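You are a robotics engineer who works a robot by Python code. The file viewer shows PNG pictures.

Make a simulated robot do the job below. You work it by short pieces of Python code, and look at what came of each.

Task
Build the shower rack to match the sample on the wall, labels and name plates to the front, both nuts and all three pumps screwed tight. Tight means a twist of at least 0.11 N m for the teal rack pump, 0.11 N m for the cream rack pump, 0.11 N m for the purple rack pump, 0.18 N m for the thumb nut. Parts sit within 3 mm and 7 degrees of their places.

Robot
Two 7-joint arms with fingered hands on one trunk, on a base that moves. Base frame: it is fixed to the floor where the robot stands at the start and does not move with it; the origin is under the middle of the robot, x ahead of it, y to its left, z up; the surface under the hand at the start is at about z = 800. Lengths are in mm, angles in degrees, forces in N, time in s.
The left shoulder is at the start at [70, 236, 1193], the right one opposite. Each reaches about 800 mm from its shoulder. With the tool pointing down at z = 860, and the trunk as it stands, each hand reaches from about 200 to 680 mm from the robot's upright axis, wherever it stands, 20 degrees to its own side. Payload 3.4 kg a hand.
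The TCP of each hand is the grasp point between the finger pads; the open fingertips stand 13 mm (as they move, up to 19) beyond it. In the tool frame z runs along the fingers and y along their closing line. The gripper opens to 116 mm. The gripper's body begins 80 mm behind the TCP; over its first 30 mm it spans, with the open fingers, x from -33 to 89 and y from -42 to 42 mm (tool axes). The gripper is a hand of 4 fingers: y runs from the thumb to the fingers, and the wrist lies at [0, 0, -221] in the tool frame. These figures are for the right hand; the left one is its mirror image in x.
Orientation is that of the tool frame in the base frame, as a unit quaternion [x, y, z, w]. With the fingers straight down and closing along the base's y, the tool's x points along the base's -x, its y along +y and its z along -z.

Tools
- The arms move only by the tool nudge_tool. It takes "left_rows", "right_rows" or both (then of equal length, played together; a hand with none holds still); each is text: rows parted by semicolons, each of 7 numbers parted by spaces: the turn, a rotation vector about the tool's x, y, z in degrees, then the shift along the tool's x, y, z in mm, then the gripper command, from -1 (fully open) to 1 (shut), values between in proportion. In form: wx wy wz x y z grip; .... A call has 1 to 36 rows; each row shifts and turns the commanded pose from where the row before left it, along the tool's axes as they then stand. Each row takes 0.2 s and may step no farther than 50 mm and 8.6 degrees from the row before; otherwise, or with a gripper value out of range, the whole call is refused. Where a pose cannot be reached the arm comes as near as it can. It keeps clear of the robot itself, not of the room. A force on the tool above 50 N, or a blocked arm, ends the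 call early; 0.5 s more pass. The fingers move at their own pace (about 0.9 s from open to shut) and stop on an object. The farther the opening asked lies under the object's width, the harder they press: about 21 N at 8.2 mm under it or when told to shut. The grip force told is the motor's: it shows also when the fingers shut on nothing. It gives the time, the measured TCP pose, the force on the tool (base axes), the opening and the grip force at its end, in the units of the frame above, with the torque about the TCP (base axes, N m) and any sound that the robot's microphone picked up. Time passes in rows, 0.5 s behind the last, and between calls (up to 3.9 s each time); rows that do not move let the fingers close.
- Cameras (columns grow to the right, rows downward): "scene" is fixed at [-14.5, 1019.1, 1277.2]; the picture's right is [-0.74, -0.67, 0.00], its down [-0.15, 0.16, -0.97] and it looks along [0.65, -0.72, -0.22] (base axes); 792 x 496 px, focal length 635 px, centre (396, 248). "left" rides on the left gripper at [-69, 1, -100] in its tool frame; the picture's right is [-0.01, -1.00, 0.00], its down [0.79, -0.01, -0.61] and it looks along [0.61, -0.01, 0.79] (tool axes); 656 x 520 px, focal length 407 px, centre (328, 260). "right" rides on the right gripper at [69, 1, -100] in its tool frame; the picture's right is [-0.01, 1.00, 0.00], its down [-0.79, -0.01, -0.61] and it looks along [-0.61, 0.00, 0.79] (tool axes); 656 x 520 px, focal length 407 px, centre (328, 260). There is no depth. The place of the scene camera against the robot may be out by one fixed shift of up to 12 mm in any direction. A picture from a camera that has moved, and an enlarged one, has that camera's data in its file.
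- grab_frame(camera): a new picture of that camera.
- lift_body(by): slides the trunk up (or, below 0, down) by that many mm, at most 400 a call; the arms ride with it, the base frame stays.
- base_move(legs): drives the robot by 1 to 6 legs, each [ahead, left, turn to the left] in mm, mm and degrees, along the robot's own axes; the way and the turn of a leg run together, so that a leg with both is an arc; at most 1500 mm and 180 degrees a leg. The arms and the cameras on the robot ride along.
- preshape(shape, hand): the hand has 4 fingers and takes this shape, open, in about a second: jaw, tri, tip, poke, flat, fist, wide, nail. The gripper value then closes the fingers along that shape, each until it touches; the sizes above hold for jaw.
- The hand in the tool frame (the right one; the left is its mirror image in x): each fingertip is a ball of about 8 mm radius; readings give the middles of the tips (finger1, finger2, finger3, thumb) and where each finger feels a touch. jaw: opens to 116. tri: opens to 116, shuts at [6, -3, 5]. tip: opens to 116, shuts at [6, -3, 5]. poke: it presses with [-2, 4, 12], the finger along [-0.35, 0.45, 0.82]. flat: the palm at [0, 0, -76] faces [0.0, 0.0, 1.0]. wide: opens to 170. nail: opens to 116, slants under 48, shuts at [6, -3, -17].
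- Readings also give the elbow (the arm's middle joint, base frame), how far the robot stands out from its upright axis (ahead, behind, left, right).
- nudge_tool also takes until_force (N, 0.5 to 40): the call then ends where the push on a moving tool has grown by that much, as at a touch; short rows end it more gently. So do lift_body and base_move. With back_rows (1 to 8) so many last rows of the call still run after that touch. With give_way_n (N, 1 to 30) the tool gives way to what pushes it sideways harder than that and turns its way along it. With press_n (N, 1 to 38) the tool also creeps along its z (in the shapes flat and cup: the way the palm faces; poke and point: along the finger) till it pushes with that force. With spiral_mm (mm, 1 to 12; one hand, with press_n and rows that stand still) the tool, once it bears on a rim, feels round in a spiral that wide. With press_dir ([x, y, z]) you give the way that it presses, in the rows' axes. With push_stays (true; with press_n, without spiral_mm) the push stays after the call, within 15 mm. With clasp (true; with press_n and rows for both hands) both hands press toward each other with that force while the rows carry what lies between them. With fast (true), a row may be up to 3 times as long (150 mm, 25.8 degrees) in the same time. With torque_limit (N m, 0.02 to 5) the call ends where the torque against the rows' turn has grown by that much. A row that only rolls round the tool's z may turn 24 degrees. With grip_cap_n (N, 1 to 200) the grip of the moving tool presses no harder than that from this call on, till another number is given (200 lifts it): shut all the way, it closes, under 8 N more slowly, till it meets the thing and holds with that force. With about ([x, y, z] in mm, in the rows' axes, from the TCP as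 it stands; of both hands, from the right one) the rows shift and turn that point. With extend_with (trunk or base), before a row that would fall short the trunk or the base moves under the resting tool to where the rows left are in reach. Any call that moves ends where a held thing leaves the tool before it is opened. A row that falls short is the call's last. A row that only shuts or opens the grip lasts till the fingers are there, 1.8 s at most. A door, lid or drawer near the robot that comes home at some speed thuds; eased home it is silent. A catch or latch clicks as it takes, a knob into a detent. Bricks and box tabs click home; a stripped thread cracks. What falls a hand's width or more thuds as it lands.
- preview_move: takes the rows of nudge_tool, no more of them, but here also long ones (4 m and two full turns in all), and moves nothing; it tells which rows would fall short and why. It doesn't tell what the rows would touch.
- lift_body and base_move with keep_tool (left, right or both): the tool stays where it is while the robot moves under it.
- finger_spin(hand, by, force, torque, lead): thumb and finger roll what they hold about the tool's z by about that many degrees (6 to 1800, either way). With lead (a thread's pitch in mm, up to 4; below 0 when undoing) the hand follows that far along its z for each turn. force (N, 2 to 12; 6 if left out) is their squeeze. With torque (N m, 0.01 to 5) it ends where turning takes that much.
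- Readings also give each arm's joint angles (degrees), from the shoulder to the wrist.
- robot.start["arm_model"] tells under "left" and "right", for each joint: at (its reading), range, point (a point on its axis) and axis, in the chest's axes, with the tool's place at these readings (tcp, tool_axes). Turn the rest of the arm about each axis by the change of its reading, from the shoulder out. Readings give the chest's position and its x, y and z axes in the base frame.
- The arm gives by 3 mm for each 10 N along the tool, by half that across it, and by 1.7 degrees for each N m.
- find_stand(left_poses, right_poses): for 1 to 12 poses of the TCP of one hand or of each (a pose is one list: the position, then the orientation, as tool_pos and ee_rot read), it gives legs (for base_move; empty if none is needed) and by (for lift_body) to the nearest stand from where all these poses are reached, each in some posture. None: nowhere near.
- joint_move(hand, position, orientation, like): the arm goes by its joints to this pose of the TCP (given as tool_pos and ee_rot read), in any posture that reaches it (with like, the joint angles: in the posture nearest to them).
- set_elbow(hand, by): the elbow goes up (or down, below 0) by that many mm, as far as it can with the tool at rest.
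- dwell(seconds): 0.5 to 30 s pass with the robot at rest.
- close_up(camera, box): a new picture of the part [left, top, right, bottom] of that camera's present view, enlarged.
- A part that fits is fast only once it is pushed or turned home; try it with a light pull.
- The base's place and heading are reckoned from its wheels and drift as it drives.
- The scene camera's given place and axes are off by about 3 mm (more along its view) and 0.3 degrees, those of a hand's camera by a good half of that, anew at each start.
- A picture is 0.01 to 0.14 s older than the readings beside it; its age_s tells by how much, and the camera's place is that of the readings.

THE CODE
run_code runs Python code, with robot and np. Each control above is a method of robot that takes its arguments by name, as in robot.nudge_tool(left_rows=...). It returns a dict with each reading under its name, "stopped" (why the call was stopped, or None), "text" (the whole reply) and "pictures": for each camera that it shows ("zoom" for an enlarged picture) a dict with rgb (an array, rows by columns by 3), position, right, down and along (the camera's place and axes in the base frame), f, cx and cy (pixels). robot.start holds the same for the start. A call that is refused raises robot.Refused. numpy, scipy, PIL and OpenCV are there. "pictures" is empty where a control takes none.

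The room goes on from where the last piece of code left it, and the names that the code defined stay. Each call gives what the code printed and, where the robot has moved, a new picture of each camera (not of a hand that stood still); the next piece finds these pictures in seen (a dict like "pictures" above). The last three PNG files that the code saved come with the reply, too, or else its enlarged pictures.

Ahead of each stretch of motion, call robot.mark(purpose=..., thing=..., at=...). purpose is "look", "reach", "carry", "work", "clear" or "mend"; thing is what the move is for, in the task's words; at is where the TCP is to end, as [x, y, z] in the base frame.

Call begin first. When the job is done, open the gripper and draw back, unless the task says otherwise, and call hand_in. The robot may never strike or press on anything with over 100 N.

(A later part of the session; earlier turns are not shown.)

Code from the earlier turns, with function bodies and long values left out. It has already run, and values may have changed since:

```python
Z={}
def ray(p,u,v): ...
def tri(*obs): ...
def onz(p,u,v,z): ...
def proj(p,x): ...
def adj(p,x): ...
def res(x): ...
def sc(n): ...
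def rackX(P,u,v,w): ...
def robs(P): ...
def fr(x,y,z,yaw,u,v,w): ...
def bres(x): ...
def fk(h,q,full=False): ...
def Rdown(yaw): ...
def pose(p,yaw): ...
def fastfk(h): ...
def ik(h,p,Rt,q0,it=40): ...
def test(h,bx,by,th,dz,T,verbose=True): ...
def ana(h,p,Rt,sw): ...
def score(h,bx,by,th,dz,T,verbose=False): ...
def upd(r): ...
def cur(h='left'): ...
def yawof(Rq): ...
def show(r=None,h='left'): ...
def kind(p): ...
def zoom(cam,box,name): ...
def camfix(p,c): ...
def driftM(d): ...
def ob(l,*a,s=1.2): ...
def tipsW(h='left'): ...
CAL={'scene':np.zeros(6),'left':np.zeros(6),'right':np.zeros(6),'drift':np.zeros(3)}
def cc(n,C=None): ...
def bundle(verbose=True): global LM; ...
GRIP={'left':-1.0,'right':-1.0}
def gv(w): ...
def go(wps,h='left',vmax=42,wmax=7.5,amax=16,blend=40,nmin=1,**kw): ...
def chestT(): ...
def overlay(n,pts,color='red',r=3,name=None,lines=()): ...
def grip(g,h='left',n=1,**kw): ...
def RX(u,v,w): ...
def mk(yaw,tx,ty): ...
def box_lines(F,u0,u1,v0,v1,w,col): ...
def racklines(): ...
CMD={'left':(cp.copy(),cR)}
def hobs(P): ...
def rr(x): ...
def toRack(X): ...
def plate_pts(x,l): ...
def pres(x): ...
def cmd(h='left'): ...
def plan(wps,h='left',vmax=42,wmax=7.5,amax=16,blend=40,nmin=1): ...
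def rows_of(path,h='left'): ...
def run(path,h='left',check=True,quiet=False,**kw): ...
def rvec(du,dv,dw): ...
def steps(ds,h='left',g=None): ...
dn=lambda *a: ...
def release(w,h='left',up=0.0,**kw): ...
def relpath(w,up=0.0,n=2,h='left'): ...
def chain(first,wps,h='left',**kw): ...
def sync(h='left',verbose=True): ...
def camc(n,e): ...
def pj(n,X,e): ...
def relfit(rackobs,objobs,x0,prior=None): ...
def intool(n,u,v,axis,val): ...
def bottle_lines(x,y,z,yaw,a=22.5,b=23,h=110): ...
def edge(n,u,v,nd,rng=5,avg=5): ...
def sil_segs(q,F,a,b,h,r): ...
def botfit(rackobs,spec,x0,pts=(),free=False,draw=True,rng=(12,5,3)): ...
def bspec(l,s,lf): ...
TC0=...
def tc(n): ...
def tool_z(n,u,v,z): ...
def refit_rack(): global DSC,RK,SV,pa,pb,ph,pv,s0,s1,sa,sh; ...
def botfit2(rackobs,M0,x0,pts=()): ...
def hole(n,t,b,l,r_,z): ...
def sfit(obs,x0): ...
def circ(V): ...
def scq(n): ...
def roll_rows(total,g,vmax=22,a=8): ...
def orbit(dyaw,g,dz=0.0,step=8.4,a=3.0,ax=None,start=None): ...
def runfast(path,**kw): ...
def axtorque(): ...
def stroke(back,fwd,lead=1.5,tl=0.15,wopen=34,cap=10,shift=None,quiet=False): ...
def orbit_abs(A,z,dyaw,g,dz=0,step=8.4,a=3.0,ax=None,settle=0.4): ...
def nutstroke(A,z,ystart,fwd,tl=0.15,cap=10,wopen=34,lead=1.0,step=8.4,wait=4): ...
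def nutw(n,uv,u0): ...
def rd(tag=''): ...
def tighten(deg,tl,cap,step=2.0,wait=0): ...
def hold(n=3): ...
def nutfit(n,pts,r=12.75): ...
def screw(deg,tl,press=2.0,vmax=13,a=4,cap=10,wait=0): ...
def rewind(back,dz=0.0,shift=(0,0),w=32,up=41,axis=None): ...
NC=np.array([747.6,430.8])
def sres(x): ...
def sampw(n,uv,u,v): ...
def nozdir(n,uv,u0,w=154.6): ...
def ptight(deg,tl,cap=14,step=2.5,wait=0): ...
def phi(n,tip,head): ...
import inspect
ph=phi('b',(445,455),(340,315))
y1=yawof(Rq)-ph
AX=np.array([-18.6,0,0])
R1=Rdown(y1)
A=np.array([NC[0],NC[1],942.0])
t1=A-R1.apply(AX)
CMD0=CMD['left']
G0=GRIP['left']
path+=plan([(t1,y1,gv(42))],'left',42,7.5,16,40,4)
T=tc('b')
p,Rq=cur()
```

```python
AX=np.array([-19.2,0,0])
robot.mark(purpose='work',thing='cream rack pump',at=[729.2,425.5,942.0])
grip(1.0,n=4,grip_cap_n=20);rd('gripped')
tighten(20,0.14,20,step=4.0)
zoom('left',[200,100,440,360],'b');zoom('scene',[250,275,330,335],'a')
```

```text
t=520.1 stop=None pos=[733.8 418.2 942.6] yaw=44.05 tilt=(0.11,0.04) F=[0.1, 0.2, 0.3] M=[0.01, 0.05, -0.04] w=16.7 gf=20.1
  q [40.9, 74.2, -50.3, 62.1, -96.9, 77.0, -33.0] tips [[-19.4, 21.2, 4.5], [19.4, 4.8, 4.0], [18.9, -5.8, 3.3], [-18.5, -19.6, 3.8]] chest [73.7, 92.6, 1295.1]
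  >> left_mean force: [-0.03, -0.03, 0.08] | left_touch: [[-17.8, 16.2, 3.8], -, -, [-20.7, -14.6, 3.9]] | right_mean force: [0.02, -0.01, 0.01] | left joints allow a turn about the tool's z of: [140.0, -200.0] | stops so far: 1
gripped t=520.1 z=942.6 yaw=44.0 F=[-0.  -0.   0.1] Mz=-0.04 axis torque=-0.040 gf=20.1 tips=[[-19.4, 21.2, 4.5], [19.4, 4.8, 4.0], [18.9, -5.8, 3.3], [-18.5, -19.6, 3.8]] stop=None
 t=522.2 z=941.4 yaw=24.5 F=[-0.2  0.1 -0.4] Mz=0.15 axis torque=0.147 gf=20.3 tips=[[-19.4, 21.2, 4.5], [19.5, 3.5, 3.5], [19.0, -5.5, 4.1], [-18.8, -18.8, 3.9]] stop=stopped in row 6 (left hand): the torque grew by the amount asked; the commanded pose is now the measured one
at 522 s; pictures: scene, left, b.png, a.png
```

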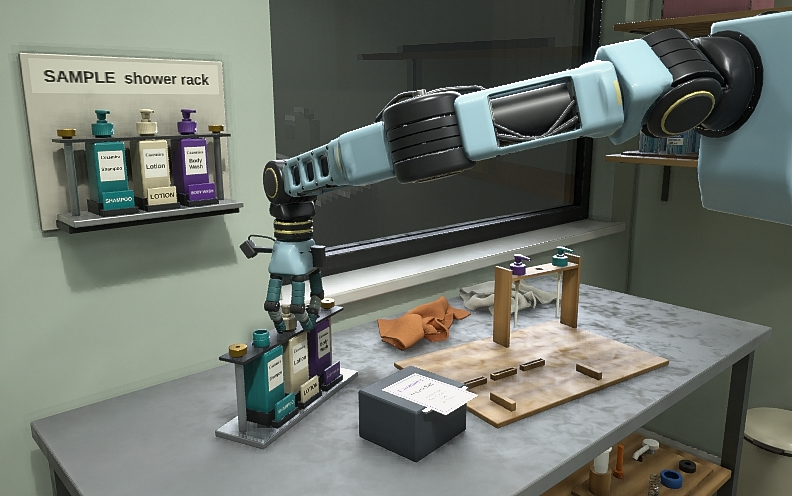

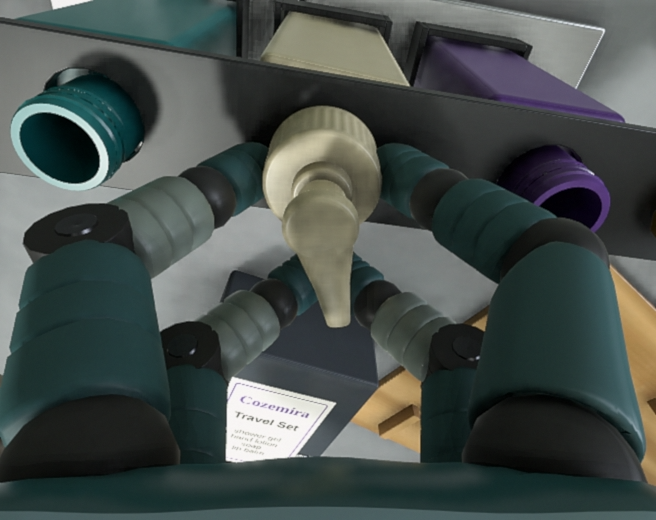

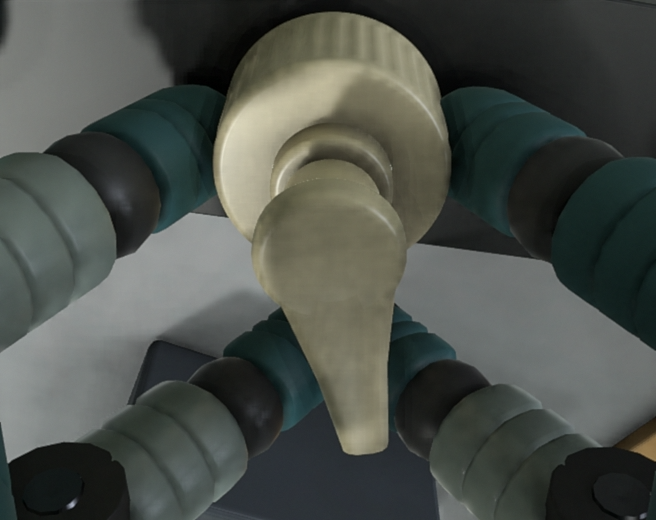

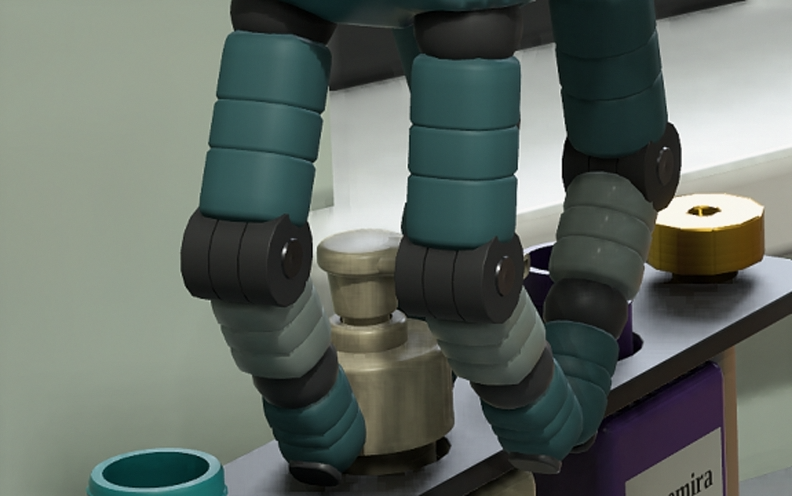

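```python
ph=phi('b',(365,447),(329,250));print('phi',ph,'world',yawof(cur()[1])+180-ph)
hold(2)
```

```text
phi -8.162524503521366 world 212.64875088945854
 t=522.7 z=941.4 yaw=24.5 F=[-0.2  0.6  0.1] Mz=0.15 axis torque=0.138 gf=19.8 tips=[[-19.4, 21.2, 4.5], [19.5, 3.5, 3.5], [19.0, -5.5, 4.1], [-18.8, -18.8, 3.9]] stop=None
 t=523.2 z=941.4 yaw=24.5 F=[-0.1  0.1 -0.1] Mz=0.13 axis torque=0.127 gf=19.8 tips=[[-19.4, 21.2, 4.5], [19.5, 3.5, 3.5], [19.0, -5.5, 4.1], [-18.8, -18.8, 3.9]] stop=None
mean 0.13242107234689693
at 523 s; pictures: scene
```

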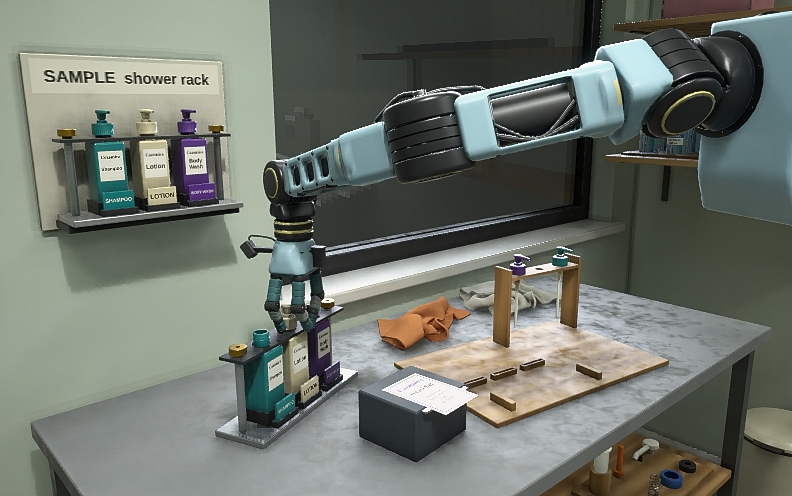

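```python
tighten(5,0.10,20,step=1.7);hold(2)
zoom('left',[200,100,440,360],'b')
```

```text
t=524.3 z=941.8 yaw=19.7 F=[ 0.1 -0.3  0. ] Mz=0.16 axis torque=0.166 gf=20.2 tips=[[-19.4, 21.2, 4.5], [19.5, 3.5, 3.5], [19.0, -5.5, 4.1], [-18.8, -18.8, 3.9]] stop=None
 t=524.8 z=942.0 yaw=19.5 F=[ 0.3 -0.   0.3] Mz=0.17 axis torque=0.172 gf=20.1 tips=[[-19.4, 21.2, 4.5], [19.5, 3.5, 3.5], [19.0, -5.5, 4.1], [-18.8, -18.8, 3.9]] stop=None
 t=525.3 z=942.1 yaw=19.5 F=[-0.2 -1.2 -0.2] Mz=0.15 axis torque=0.171 gf=20.4 tips=[[-19.4, 21.2, 4.5], [19.5, 3.5, 3.5], [19.0, -5.5, 4.1], [-18.8, -18.8, 3.9]] stop=None
mean 0.17154365446793976
at 525 s; pictures: scene, left, b.png
```

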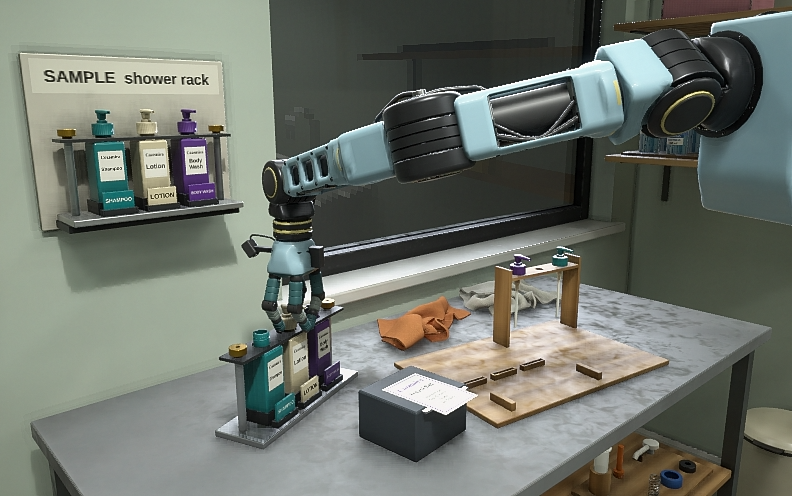

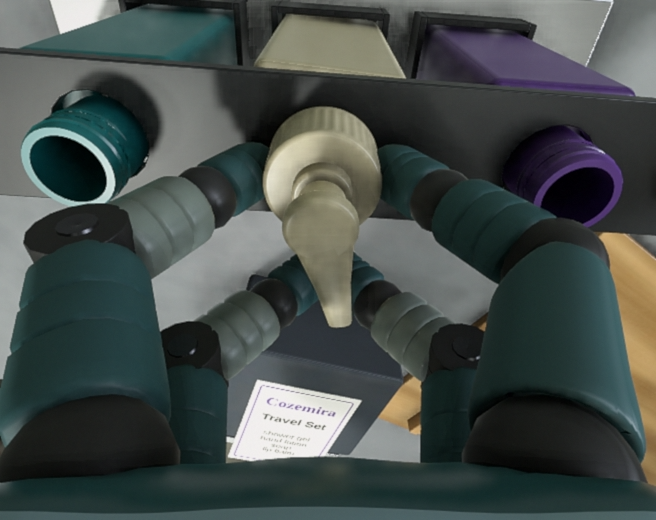

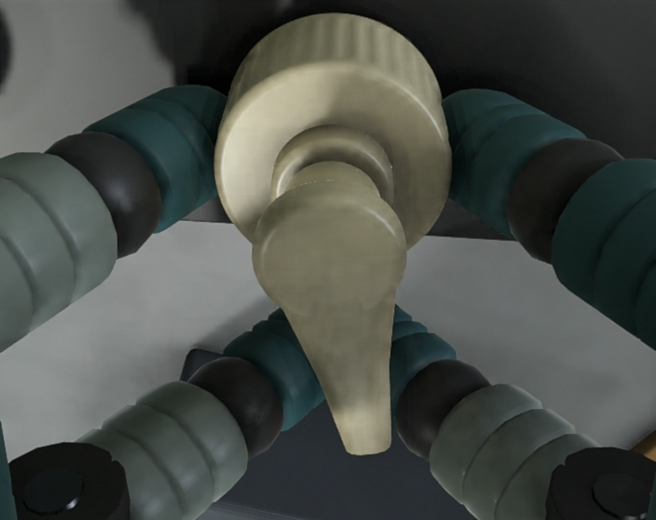

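```python
ph=phi('b',(368,447),(330,250));print('phi',ph,'world',yawof(cur()[1])+180-ph)
tighten(8.5,0.09,20,step=1.7);hold(1)
zoom('left',[200,100,440,360],'b');zoom('left',[180,0,480,140],'c')
```

```text
phi -8.666204932742954 world 208.11765964699723
 t=527.4 z=941.4 yaw=10.9 F=[ 0.1 -0.3  0.1] Mz=0.18 axis torque=0.185 gf=19.9 tips=[[-19.1, 20.0, 4.3], [19.5, 3.5, 3.5], [19.0, -5.5, 4.1], [-18.7, -20.2, 3.9]] stop=None
 t=527.9 z=941.4 yaw=10.9 F=[ 0.3 -0.1  0.4] Mz=0.18 axis torque=0.183 gf=19.8 tips=[[-19.1, 20.0, 4.3], [19.5, 3.5, 3.5], [19.0, -5.5, 4.1], [-18.7, -20.2, 3.9]] stop=None
mean 0.18278671616618306
at 528 s; pictures: scene, left, b.png, c.png
```

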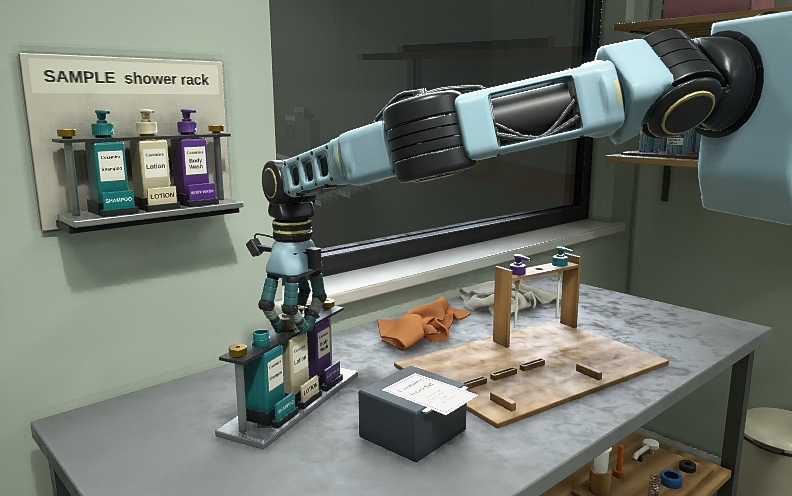

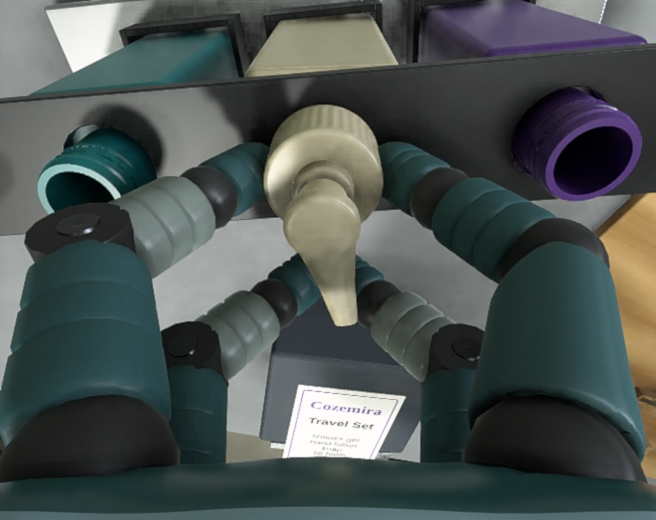

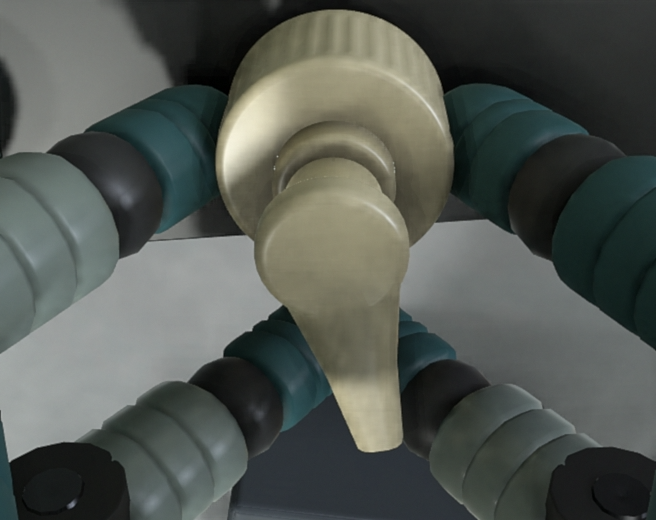

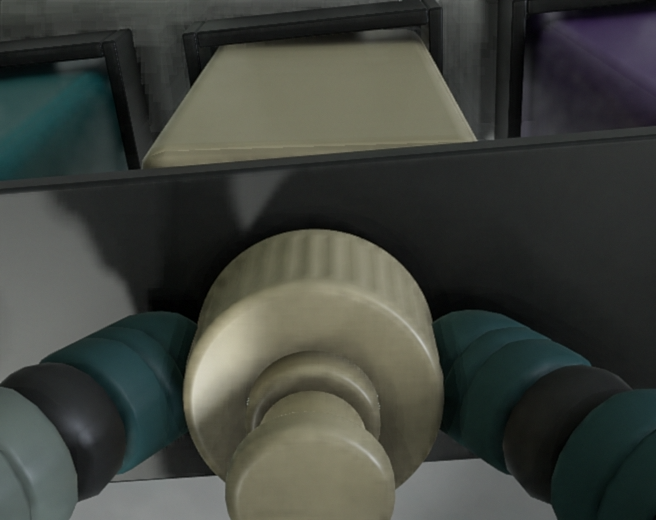

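```python
ph=phi('b',(380,445),(333,248));print('phi',ph,'world',yawof(cur()[1])+180-ph)
zoom('left',[240,0,410,100],'c');zoom('scene',[205,295,375,455],'a')
print([k for k in Z.keys()])
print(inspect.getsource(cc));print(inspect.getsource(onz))
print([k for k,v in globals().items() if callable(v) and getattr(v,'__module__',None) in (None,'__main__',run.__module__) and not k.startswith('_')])
```

```text
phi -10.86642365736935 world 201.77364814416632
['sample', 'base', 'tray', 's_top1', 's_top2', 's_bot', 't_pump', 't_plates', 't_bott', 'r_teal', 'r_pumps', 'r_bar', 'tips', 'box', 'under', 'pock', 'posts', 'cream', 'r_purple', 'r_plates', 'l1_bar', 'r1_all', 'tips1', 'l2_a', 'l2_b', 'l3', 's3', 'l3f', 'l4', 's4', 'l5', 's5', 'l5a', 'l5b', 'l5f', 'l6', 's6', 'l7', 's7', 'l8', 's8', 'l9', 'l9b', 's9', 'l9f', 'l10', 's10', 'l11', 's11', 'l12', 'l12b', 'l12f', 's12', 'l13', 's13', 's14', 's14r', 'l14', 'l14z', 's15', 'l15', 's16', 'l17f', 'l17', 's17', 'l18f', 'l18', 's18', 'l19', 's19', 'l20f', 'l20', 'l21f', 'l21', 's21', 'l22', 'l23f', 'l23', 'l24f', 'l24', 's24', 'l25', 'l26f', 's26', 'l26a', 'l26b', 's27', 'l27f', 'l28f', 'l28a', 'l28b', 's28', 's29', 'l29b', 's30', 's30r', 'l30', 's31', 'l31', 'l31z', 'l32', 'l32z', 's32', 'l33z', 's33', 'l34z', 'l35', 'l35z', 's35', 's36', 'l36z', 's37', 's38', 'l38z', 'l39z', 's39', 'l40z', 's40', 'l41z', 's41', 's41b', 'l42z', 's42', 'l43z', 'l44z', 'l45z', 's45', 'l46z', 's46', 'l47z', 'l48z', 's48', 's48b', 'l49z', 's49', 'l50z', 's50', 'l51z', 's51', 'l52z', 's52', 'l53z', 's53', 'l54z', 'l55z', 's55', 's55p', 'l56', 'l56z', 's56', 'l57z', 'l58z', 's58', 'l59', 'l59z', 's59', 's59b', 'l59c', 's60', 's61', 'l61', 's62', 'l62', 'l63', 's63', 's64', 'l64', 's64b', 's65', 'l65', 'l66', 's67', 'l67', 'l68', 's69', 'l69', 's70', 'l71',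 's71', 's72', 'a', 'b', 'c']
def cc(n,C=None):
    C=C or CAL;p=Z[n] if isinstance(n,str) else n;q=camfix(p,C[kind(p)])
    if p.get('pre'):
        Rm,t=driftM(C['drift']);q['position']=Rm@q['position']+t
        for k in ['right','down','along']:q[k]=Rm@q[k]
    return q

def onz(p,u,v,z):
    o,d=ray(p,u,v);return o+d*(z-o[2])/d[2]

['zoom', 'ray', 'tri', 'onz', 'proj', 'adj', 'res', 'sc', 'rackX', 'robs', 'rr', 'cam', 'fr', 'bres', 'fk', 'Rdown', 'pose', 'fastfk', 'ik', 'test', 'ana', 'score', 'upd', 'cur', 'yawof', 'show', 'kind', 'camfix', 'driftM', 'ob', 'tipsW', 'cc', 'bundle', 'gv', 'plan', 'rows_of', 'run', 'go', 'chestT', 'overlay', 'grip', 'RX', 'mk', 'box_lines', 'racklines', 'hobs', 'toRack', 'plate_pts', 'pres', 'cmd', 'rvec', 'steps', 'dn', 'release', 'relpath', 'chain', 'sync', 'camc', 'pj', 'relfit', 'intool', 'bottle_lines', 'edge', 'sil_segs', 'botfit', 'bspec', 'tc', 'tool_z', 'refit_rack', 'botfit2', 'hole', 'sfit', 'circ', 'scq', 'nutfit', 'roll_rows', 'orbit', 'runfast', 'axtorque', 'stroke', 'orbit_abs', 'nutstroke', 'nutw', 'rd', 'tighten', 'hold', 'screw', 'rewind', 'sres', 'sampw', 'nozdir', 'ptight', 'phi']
at 528 s; pictures: c.png, a.png
```

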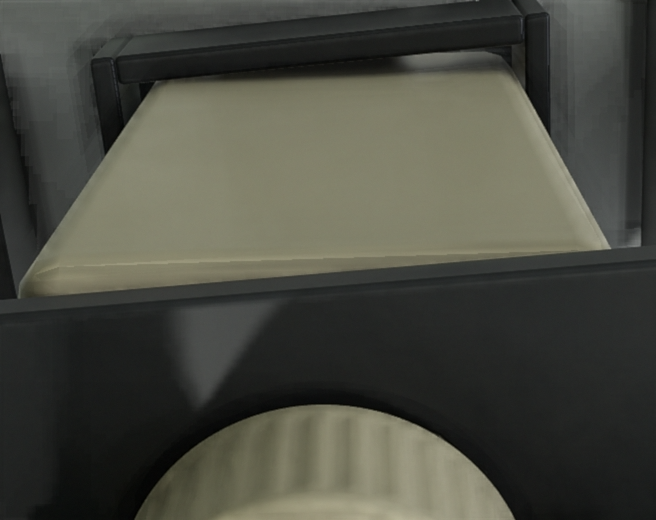

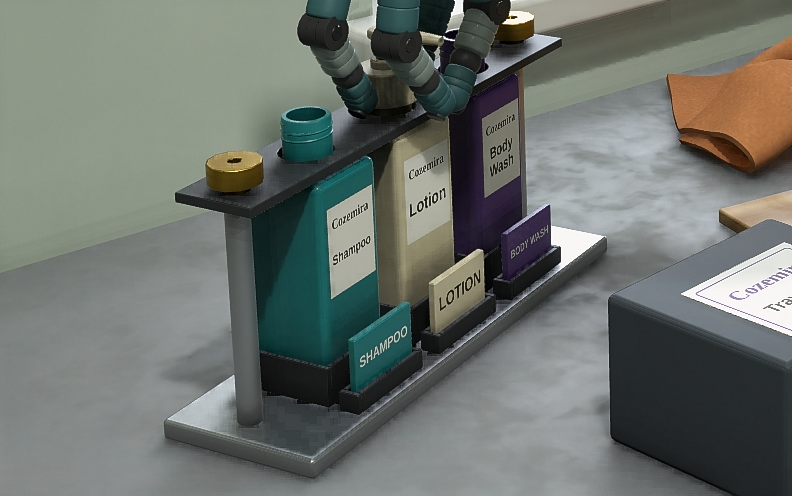

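```python
def ang(n,a,b,w):
    A=toRack(onz(cc(n),*a,810+w));B=toRack(onz(cc(n),*b,810+w));d=B-A;return A.round(1),B.round(1),round(float(np.degrees(np.arctan2(d[1],d[0]))),2)
print('bar',ang('c',(0,313),(656,260),117))
print('shoulder',ang('c',(60,267),(560,251),106))
print('pocket',ang('c',(120,57),(520,15),18))
for uv in [(165,422),(314,460),(606,237)]:
    print(toRack(onz(scq('a'),*uv,810)).round(1))
```

```text
bar (array([-20.6,  21.6, 117. ]), array([ 24.8,  20.9, 117. ]), -0.81)
shoulder (array([-17.9,  21.8, 106. ]), array([ 19.4,  19.6, 106. ]), -3.43)
pocket (array([-22.8,  25.4,  18. ]), array([24.3, 25.4, 18. ]), -0.01)
[-138.4   35.5   -0. ]
[-136.4  -49.4   -0. ]
[136.1 -49.6  -0. ]
at 528 s; pictures: none, as the robot has not moved
```

```python
TF=camfix(dict(TC0,f=407,cx=328,cy=260),CAL['left'])
def onx(p,u,v,x):
    o,d=ray(p,u,v);return o+d*(x-o[0])/d[0]
for name,uv in [('pinch',(75,225)),('open42',(55,232)),('cage',(120,218)),('open33',(65,230))]:
    print(name,[onx(TF,*uv,x).round(1) for x in (-28,-30)])
print('finger2 closed',[onx(TF,190,343,x).round(1) for x in (10,8)])
zoom('left',[0,140,330,400],'b');zoom('scene',[250,265,330,345],'a')
```

```text
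pinch [array([-28. ,  45. , -39.2]), array([-30. ,  42.8, -42.3])]
open42 [array([-28. ,  47.4, -41.5]), array([-30. ,  45. , -44.5])]
cage [array([-28. ,  37.9, -36.7]), array([-30. ,  36. , -39.9])]
open33 [array([-28. ,  46. , -40.8]), array([-30. ,  43.7, -43.9])]
finger2 closed [array([ 10. ,  33.2, -33.8]), array([  8. ,  32.3, -35.5])]
at 528 s; pictures: b.png, a.png
```

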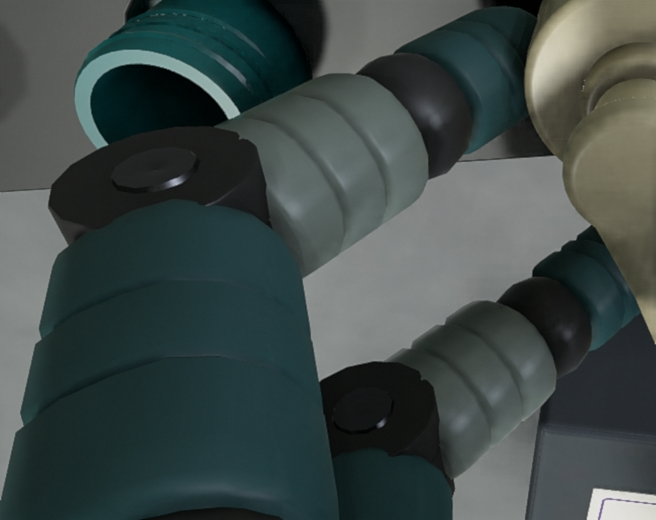

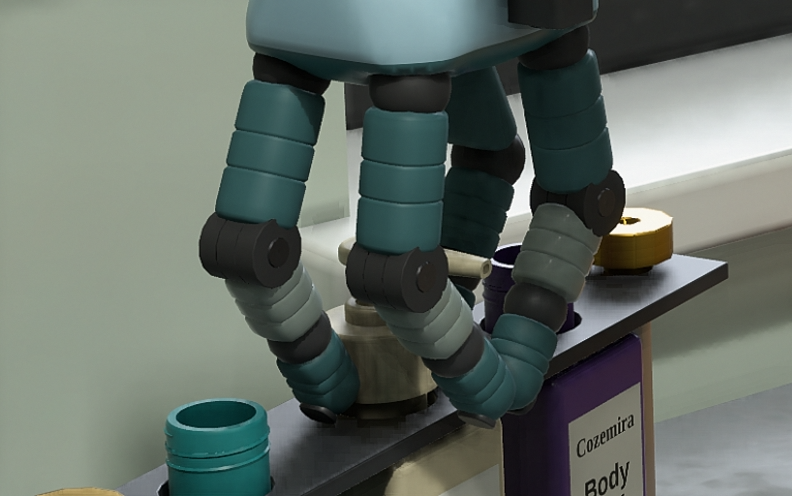

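```python
CMD['left']=sync();p,Rq=CMD['left']
PP=np.array([613.2,-32.1])
robot.mark(purpose='clear',thing='cream rack pump',at=(p+[0,0,60]).round(1).tolist())
pre=[(p,Rq,gv(36)),(p+[0,0,0.5],Rq,gv(40)),(p+[0,0,6],Rq,gv(40)),(p+[0,0,22],Rq,gv(40))]
CMD0=CMD['left'];CMD['left']=pre[-1][:2];GRIP['left']=gv(40)
path=pre+plan([(np.r_[p[:2],1040],yawof(Rq),gv(40)),(np.r_[PP,1050],-14,gv(26)),(np.r_[PP,1006],-14,gv(26))],'left',46,7.5,22,45,1)
CMD['left']=CMD0;GRIP['left']=1.0
print(len(path));print(np.array([q[0] for q in path]).round(0)[:12])
print(robot.preview_move(left_rows='; '.join(rows_of(path)))['text'])
```

```text
sync [728.9 428.  941.5] 10.67 [-0.14, 0.1] was [729.  427.8 941.8] 10.68 meas [728.3 428.  941.4] 20
19
[[ 729.  428.  942.]
 [ 729.  428.  942.]
 [ 729.  428.  948.]
 [ 729.  428.  964.]
 [ 729.  428.  985.]
 [ 728.  424. 1023.]
 [ 721.  398. 1040.]
 [ 711.  356. 1042.]
 [ 700.  313. 1043.]
 [ 689.  270. 1043.]
 [ 678.  227. 1044.]
 [ 668.  185. 1045.]]
every row is in reach
left fingertips at the last pose, as now bent (base frame): [[637.0, -18.0, 1002.0], [596.0, -24.0, 1002.0], [594.0, -33.0, 1002.0], [627.0, -56.0, 1002.0]]
at 528 s; pictures: scene
```

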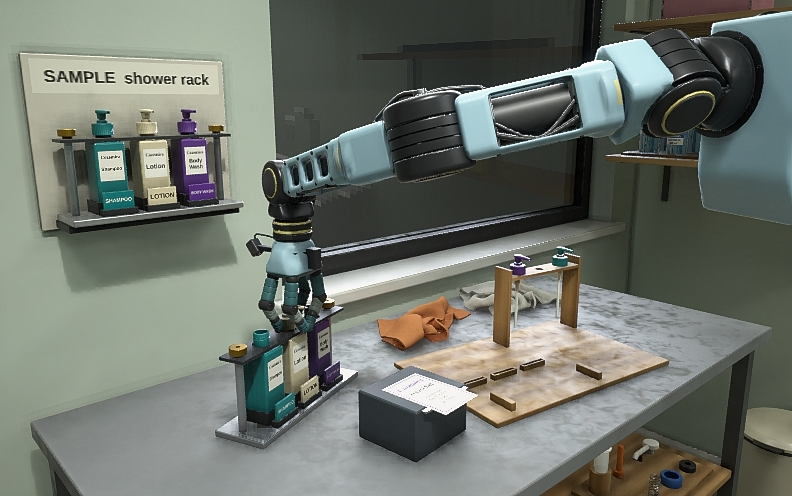

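```python
robot.mark(purpose='reach',thing='purple rack pump',at=[613.2,-32.1,1006])
run(path)
zoom('left',[180,40,480,300],'b');zoom('scene',[485,215,585,300],'a');zoom('scene',[250,275,330,335],'c')
```

```text
t=533.8 stop=None pos=[ 616.3  -31.5 1005.7] yaw=-13.78 tilt=(0.13,0.10) F=[-0.3, 0.4, 0.1] M=[0.0, 0.0, 0.01] w=25.4 gf=0.1
  q [62.5, 28.2, -61.5, 80.9, -116.6, 99.5, -30.8] tips [[-19.1, 20.0, 4.3], [19.2, 20.8, 4.3], [19.2, -20.3, 3.6], [-18.9, -20.7, 5.6]] chest [74.0, 91.1, 1295.6]
  >> left joints allow a turn about the tool's z of: [140.0, -220.0] | stops so far: 1
  cmd [ 613.2  -32.1 1006. ] -14.0
at 534 s; pictures: scene, left, b.png, a.png, c.png
```

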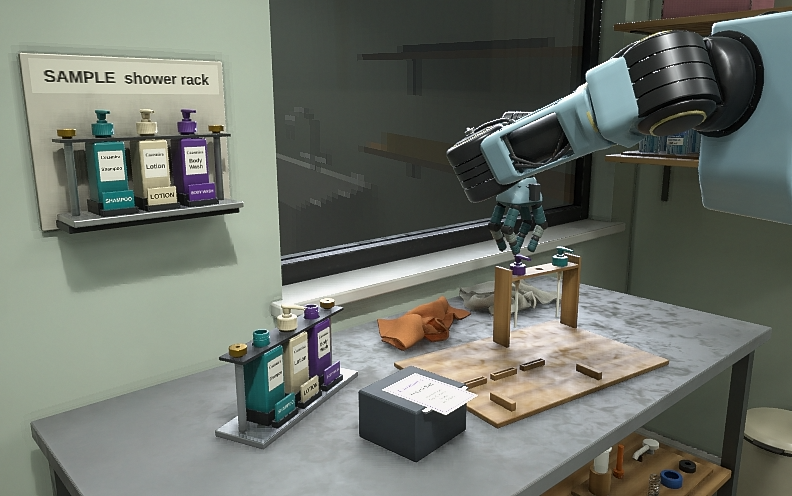

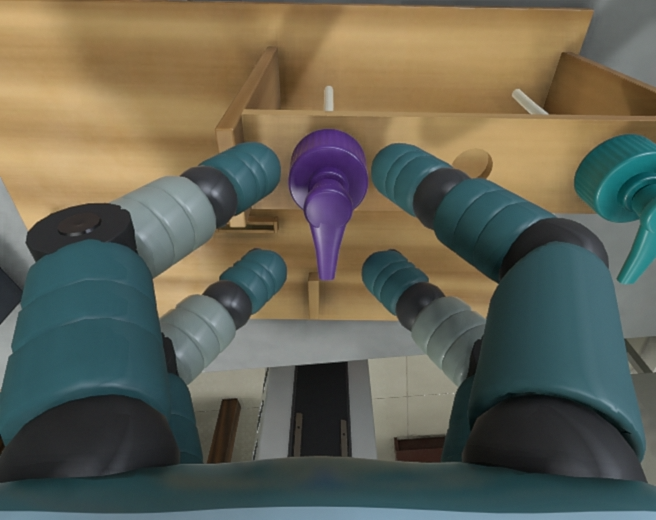

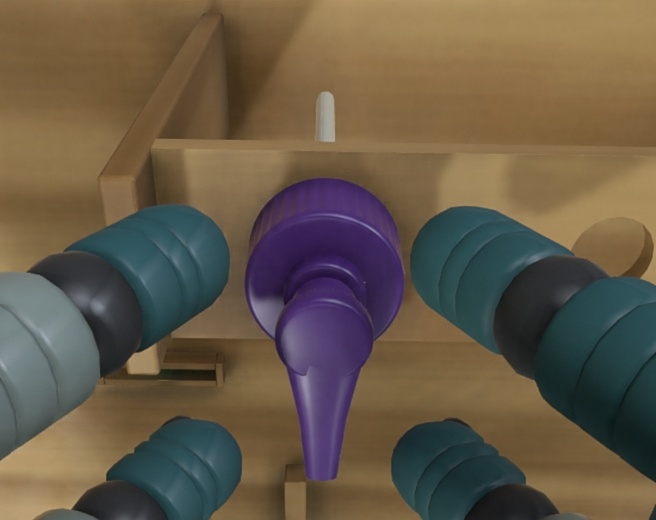

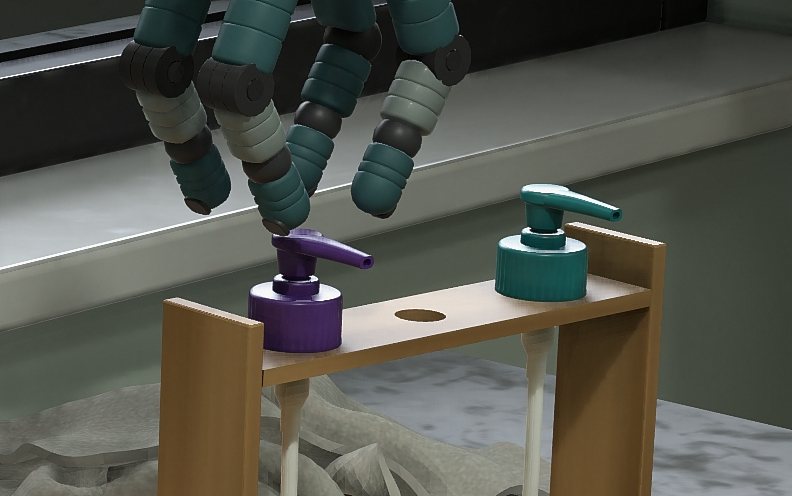

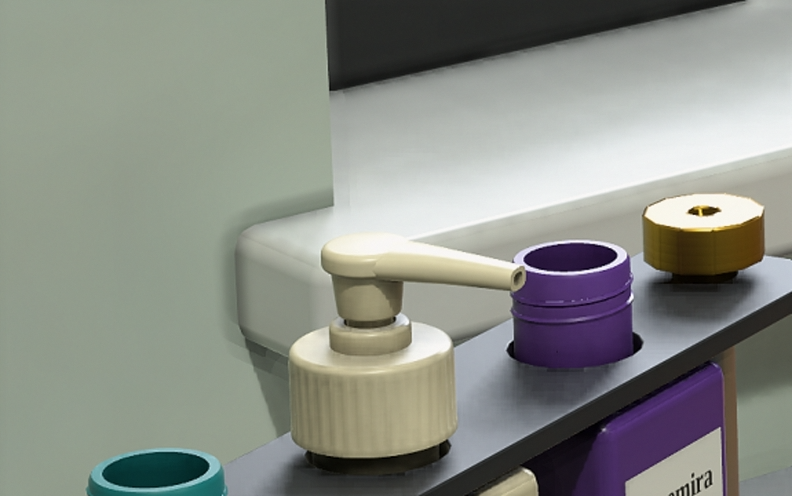

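```python
print('cream nozzle',nozdir('c',(519,279),0.2),'head top',nutw('c',(365,243),0))
CMD['left']=sync();p,Rq=cur()
zt=p[2]
a=tool_z('b',246,285,zt-964.5);b=tool_z('b',404,285,zt-964.5);print('collar top L,R',a,b,(a+b)/2,np.linalg.norm(a-b)/2)
print('collar top back edge',tool_z('b',325,212,zt-965),'bottom back',tool_z('b',325,179,zt-948))
print('head',tool_z('b',325,335,zt-983),'tip',tool_z('b',322,474,zt-980))
print('panel top inner back',tool_z('b',136,180,zt-964),'outer',tool_z('b',99,178,zt-964),'front inner',tool_z('b',158,373,zt-964))
print('shelf corner',tool_z('b',153,150,zt-948))
print('hole',tool_z('b',612,248,zt-948))
```

```text
cream nozzle (np.float64(201.5610748668367), np.float64(32.53884025544473)) head top [ -0.1   0.2 158.2]
sync [ 613.9  -32.2 1006.6] -13.95 [0.02, 0.14] was [ 613.2  -32.1 1006. ] -14.0 meas [ 616.3  -31.5 1005.7] 24
collar top L,R [ 3.6 13.9 41.2] [  3.3 -16.6  41.2] [ 3.4 -1.4 41.2] 15.245527958549436
collar top back edge [-11.4  -1.2  40.7] bottom back [-11.4  -1.2  57.7]
head [ 3.8 -1.3 22.7] tip [38.  -1.1 25.7]
panel top inner back [-16.6  32.5  41.7] outer [-16.9  39.1  41.7] front inner [24.2 33.3 41.7]
shelf corner [-16.7  32.1  57.7]
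hole [  2.7 -61.4  57.7]
at 534 s; pictures: scene
```

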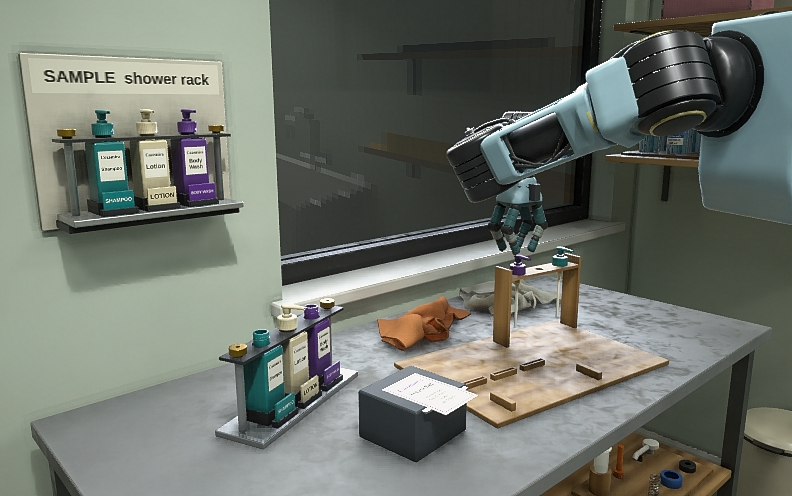

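```python
PP=(p+Rq.apply([3.6,-1.3,0]))[:2];print(PP)
R0=Rdown(-14);T1=PP+R0.apply([0,-3.2,0])[:2]
robot.mark(purpose='reach',thing='purple rack pump',at=np.r_[T1,964].round(1).tolist())
go([(np.r_[T1+[-0.5,0],999],-14,gv(25)),(np.r_[T1+[-0.5,0],979],-14,gv(25))],vmax=14,amax=9,blend=4)
zoom('left',[180,80,480,340],'b');zoom('scene',[485,215,585,300],'a')
p,Rq=cur();print('pump in tool',Rq.inv().apply(np.r_[PP,965]-p))
```

```text
[612.5 -31.9]
t=534.9 stop=None pos=[612.5 -35.  978.1] yaw=-13.78 tilt=(0.14,0.21) F=[-0.7, -0.3, 0.3] M=[0.01, 0.0, 0.01] w=25.4 gf=0.2
  q [60.5, 27.5, -63.0, 79.4, -118.1, 96.3, -31.0] tips [[-19.1, 20.0, 4.3], [19.2, 20.8, 4.3], [19.2, -20.3, 3.6], [-18.9, -20.7, 5.6]] chest [74.0, 91.1, 1295.7]
  >> left joints allow a turn about the tool's z of: [140.0, -220.0] | stops so far: 1
  cmd [611.2 -35.  979. ] -14.0
pump in tool [ 0.8  2.9 13.1]
at 535 s; pictures: scene, left, b.png, a.png
```

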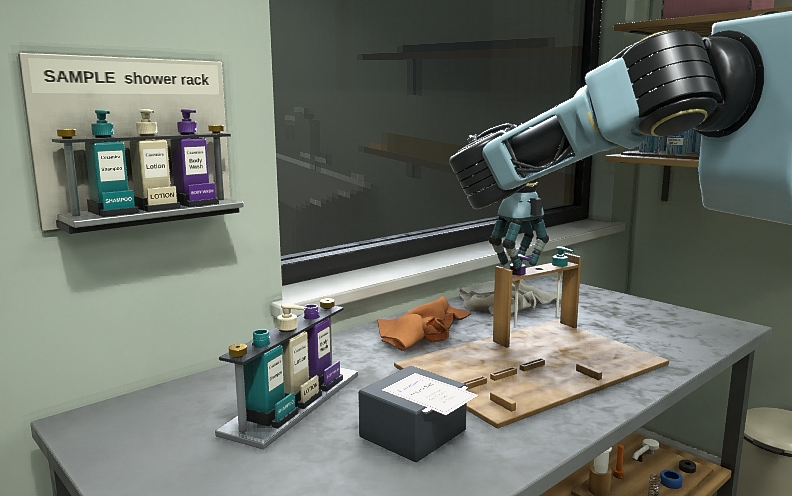

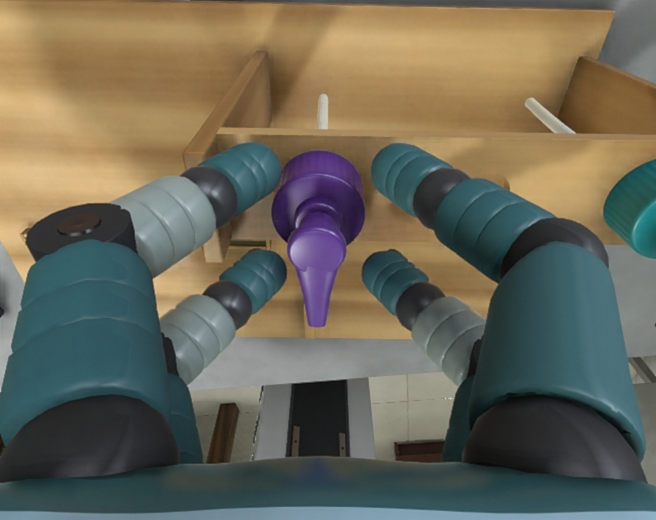

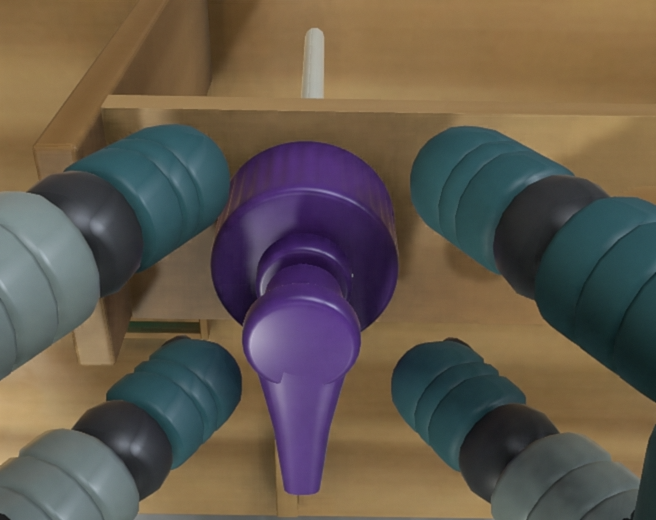

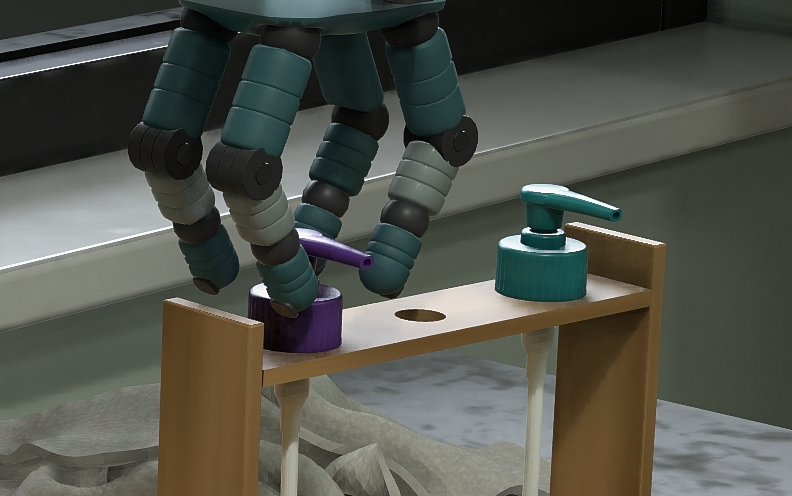

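```python
zt=p[2]
a=tool_z('b',211,265,zt-964.5);b=tool_z('b',398,265,zt-964.5);print('collar',(a+b)/2,'panel',tool_z('b',76,147,zt-964))
r=run(steps([[-0.2,0,-4.5],[0,0,-4.5],[0,0,-3.5],[0,0,-2]]),until_force=3)
if not r['stopped']:
    p,Rq=CMD['left'];d=R0.apply([0,1.0,0])
    path=[(p+d*1.0,Rq,gv(16)),(p+d*2.6,Rq,gv(8)),(p+d*3.0,Rq,1.0)]+[(p+d*3.0,Rq,1.0)]*3
    run(path,grip_cap_n=10,check=False)
zoom('left',[200,130,440,390],'b');zoom('scene',[485,215,585,300],'a')
```

```text
collar [ 0.4  2.1 13.6] panel [-19.3  36.1  14.1]
t=536.1 stop=None pos=[611.5 -35.6 964.5] yaw=-13.78 tilt=(0.25,0.20) F=[-0.2, 0.5, -0.4] M=[0.03, 0.0, -0.01] w=25.4 gf=0.0
  q [59.4, 27.3, -63.7, 78.8, -118.8, 94.7, -31.1] tips [[-19.1, 20.0, 4.3], [19.2, 20.8, 4.3], [19.2, -20.3, 3.6], [-18.9, -20.7, 5.6]] chest [74.0, 91.1, 1295.7]
  >> left joints allow a turn about the tool's z of: [140.0, -220.0] | stops so far: 1
  cmd [611.  -35.  964.5] -14.0
t=538.0 stop=None pos=[611.7 -32.5 965.5] yaw=-13.78 tilt=(0.25,0.20) F=[0.8, -0.4, -0.1] M=[0.01, 0.0, -0.04] w=6.5 gf=7.0
  q [59.3, 27.8, -63.7, 79.2, -118.7, 94.6, -31.3] tips [[-19.2, 10.0, 3.8], [19.6, 8.8, 3.3], [18.5, -9.0, 3.1], [-19.4, -9.3, 4.2]] chest [74.0, 91.0, 1295.6]
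  >> left_mean force: [-0.21, -0.11, -0.46] | left_touch: [[-13.1, 7.7, 3.7], [14.5, 5.1, 2.9], [12.3, -6.3, 3.1], [-14.6, -5.5, 4.0]] | right_mean force: [0.14, 0.05, -0.28] | left joints allow a turn about the tool's z of: [140.0, -220.0] | stops so far: 1
  cmd [611.7 -32.1 964.5] -14.0
at 538 s; pictures: scene, left, b.png, a.png
```

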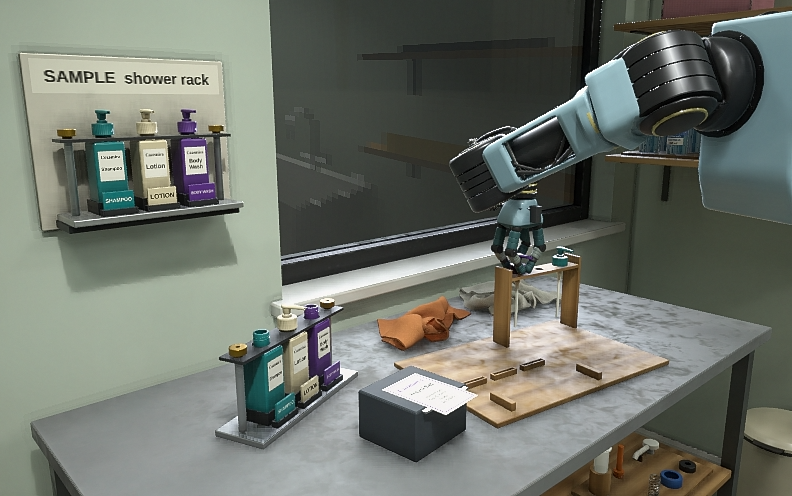

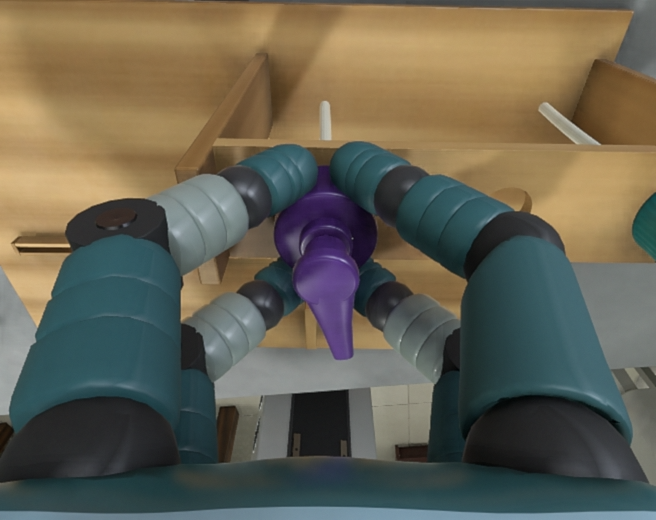

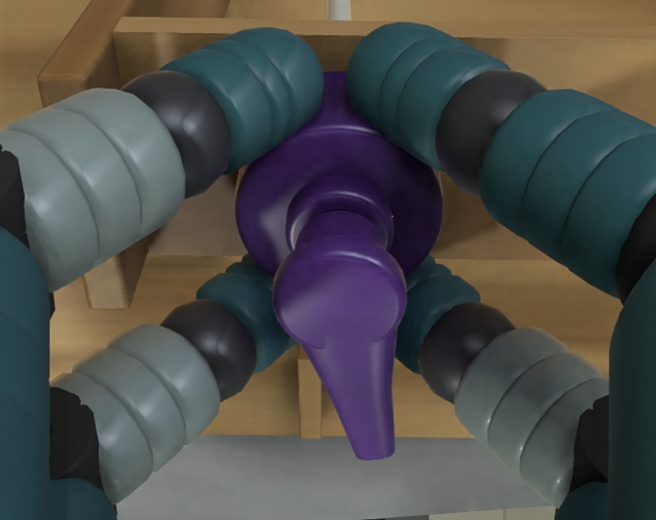

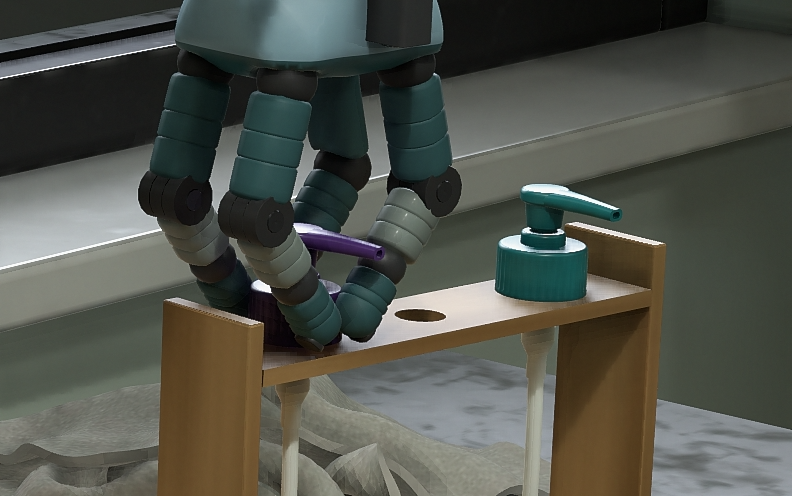

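```python
ph=phi('b',(375,452),(340,296));print('phi',ph)
NP=RX(68.5,-0.7,0)[:2]+[-0.4,-0.3];print(NP)
yE=20-180+ph+360;print(yE)
CMD['left']=sync();p,Rq=CMD['left'];y0=yawof(Rq)
A=np.r_[p[:2],1125];B=np.r_[NP,1125]
pre=[(p,Rq,1.0)]
path=pre+plan([(A,y0,1.0),((A+B)/2+[0,0,5],(y0+yE)/2,1.0),(B,yE,1.0),(np.r_[NP,1088],yE,1.0)],'left',45,8.45,16,22,1)
print(len(path));print(np.array([np.r_[q[0],yawof(q[1])] for q in path]).round(0))
print(robot.preview_move(left_rows='; '.join(rows_of(path)))['text'])
```

```text
phi -9.407633614867075
[766.7 365.3]
190.59236638513292
sync [611.4 -32.2 964.3] -14.02 [-0.01, -0.34] was [611.7 -32.1 964.5] -14.0 meas [611.7 -32.5 965.5] 24
32
[[ 611.  -32.  964.  -14.]
 [ 611.  -32.  980.  -14.]
 [ 611.  -32. 1012.  -14.]
 [ 611.  -32. 1057.  -14.]
 [ 611.  -32. 1102.  -14.]
 [ 615.  -24. 1125.  -10.]
 [ 621.   -8. 1126.   -1.]
 [ 627.    9. 1126.    7.]
 [ 634.   25. 1126.   15.]
 [ 640.   41. 1127.   24.]
 [ 647.   58. 1127.   32.]
 [ 653.   74. 1128.   41.]
 [ 659.   90. 1128.   49.]
 [ 666.  107. 1128.   58.]
 [ 672.  123. 1129.   66.]
 [ 679.  140. 1129.   74.]
 [ 685.  156. 1130.   83.]
 [ 691.  172. 1130.   91.]
 [ 698.  189. 1129.  100.]
 [ 704.  205. 1129.  108.]
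 [ 710.  222. 1129.  117.]
 [ 717.  238. 1128.  125.]
 [ 723.  254. 1128.  133.]
 [ 730.  271. 1127.  142.]
 [ 736.  287. 1127.  150.]
 [ 742.  303. 1127.  159.]
 [ 749.  320. 1126.  167.]
 [ 755.  336. 1126.  176.]
 [ 762.  353. 1125. -176.]
 [ 766.  364. 1120. -169.]
 [ 767.  365. 1100. -169.]
 [ 767.  365. 1088. -169.]]
every row is in reach
left fingertips at the last pose, as now bent (base frame): [[750.0, 352.0, 1085.0], [787.0, 360.0, 1086.0], [784.0, 377.0, 1086.0], [746.0, 370.0, 1085.0]]
at 538 s; pictures: scene
```

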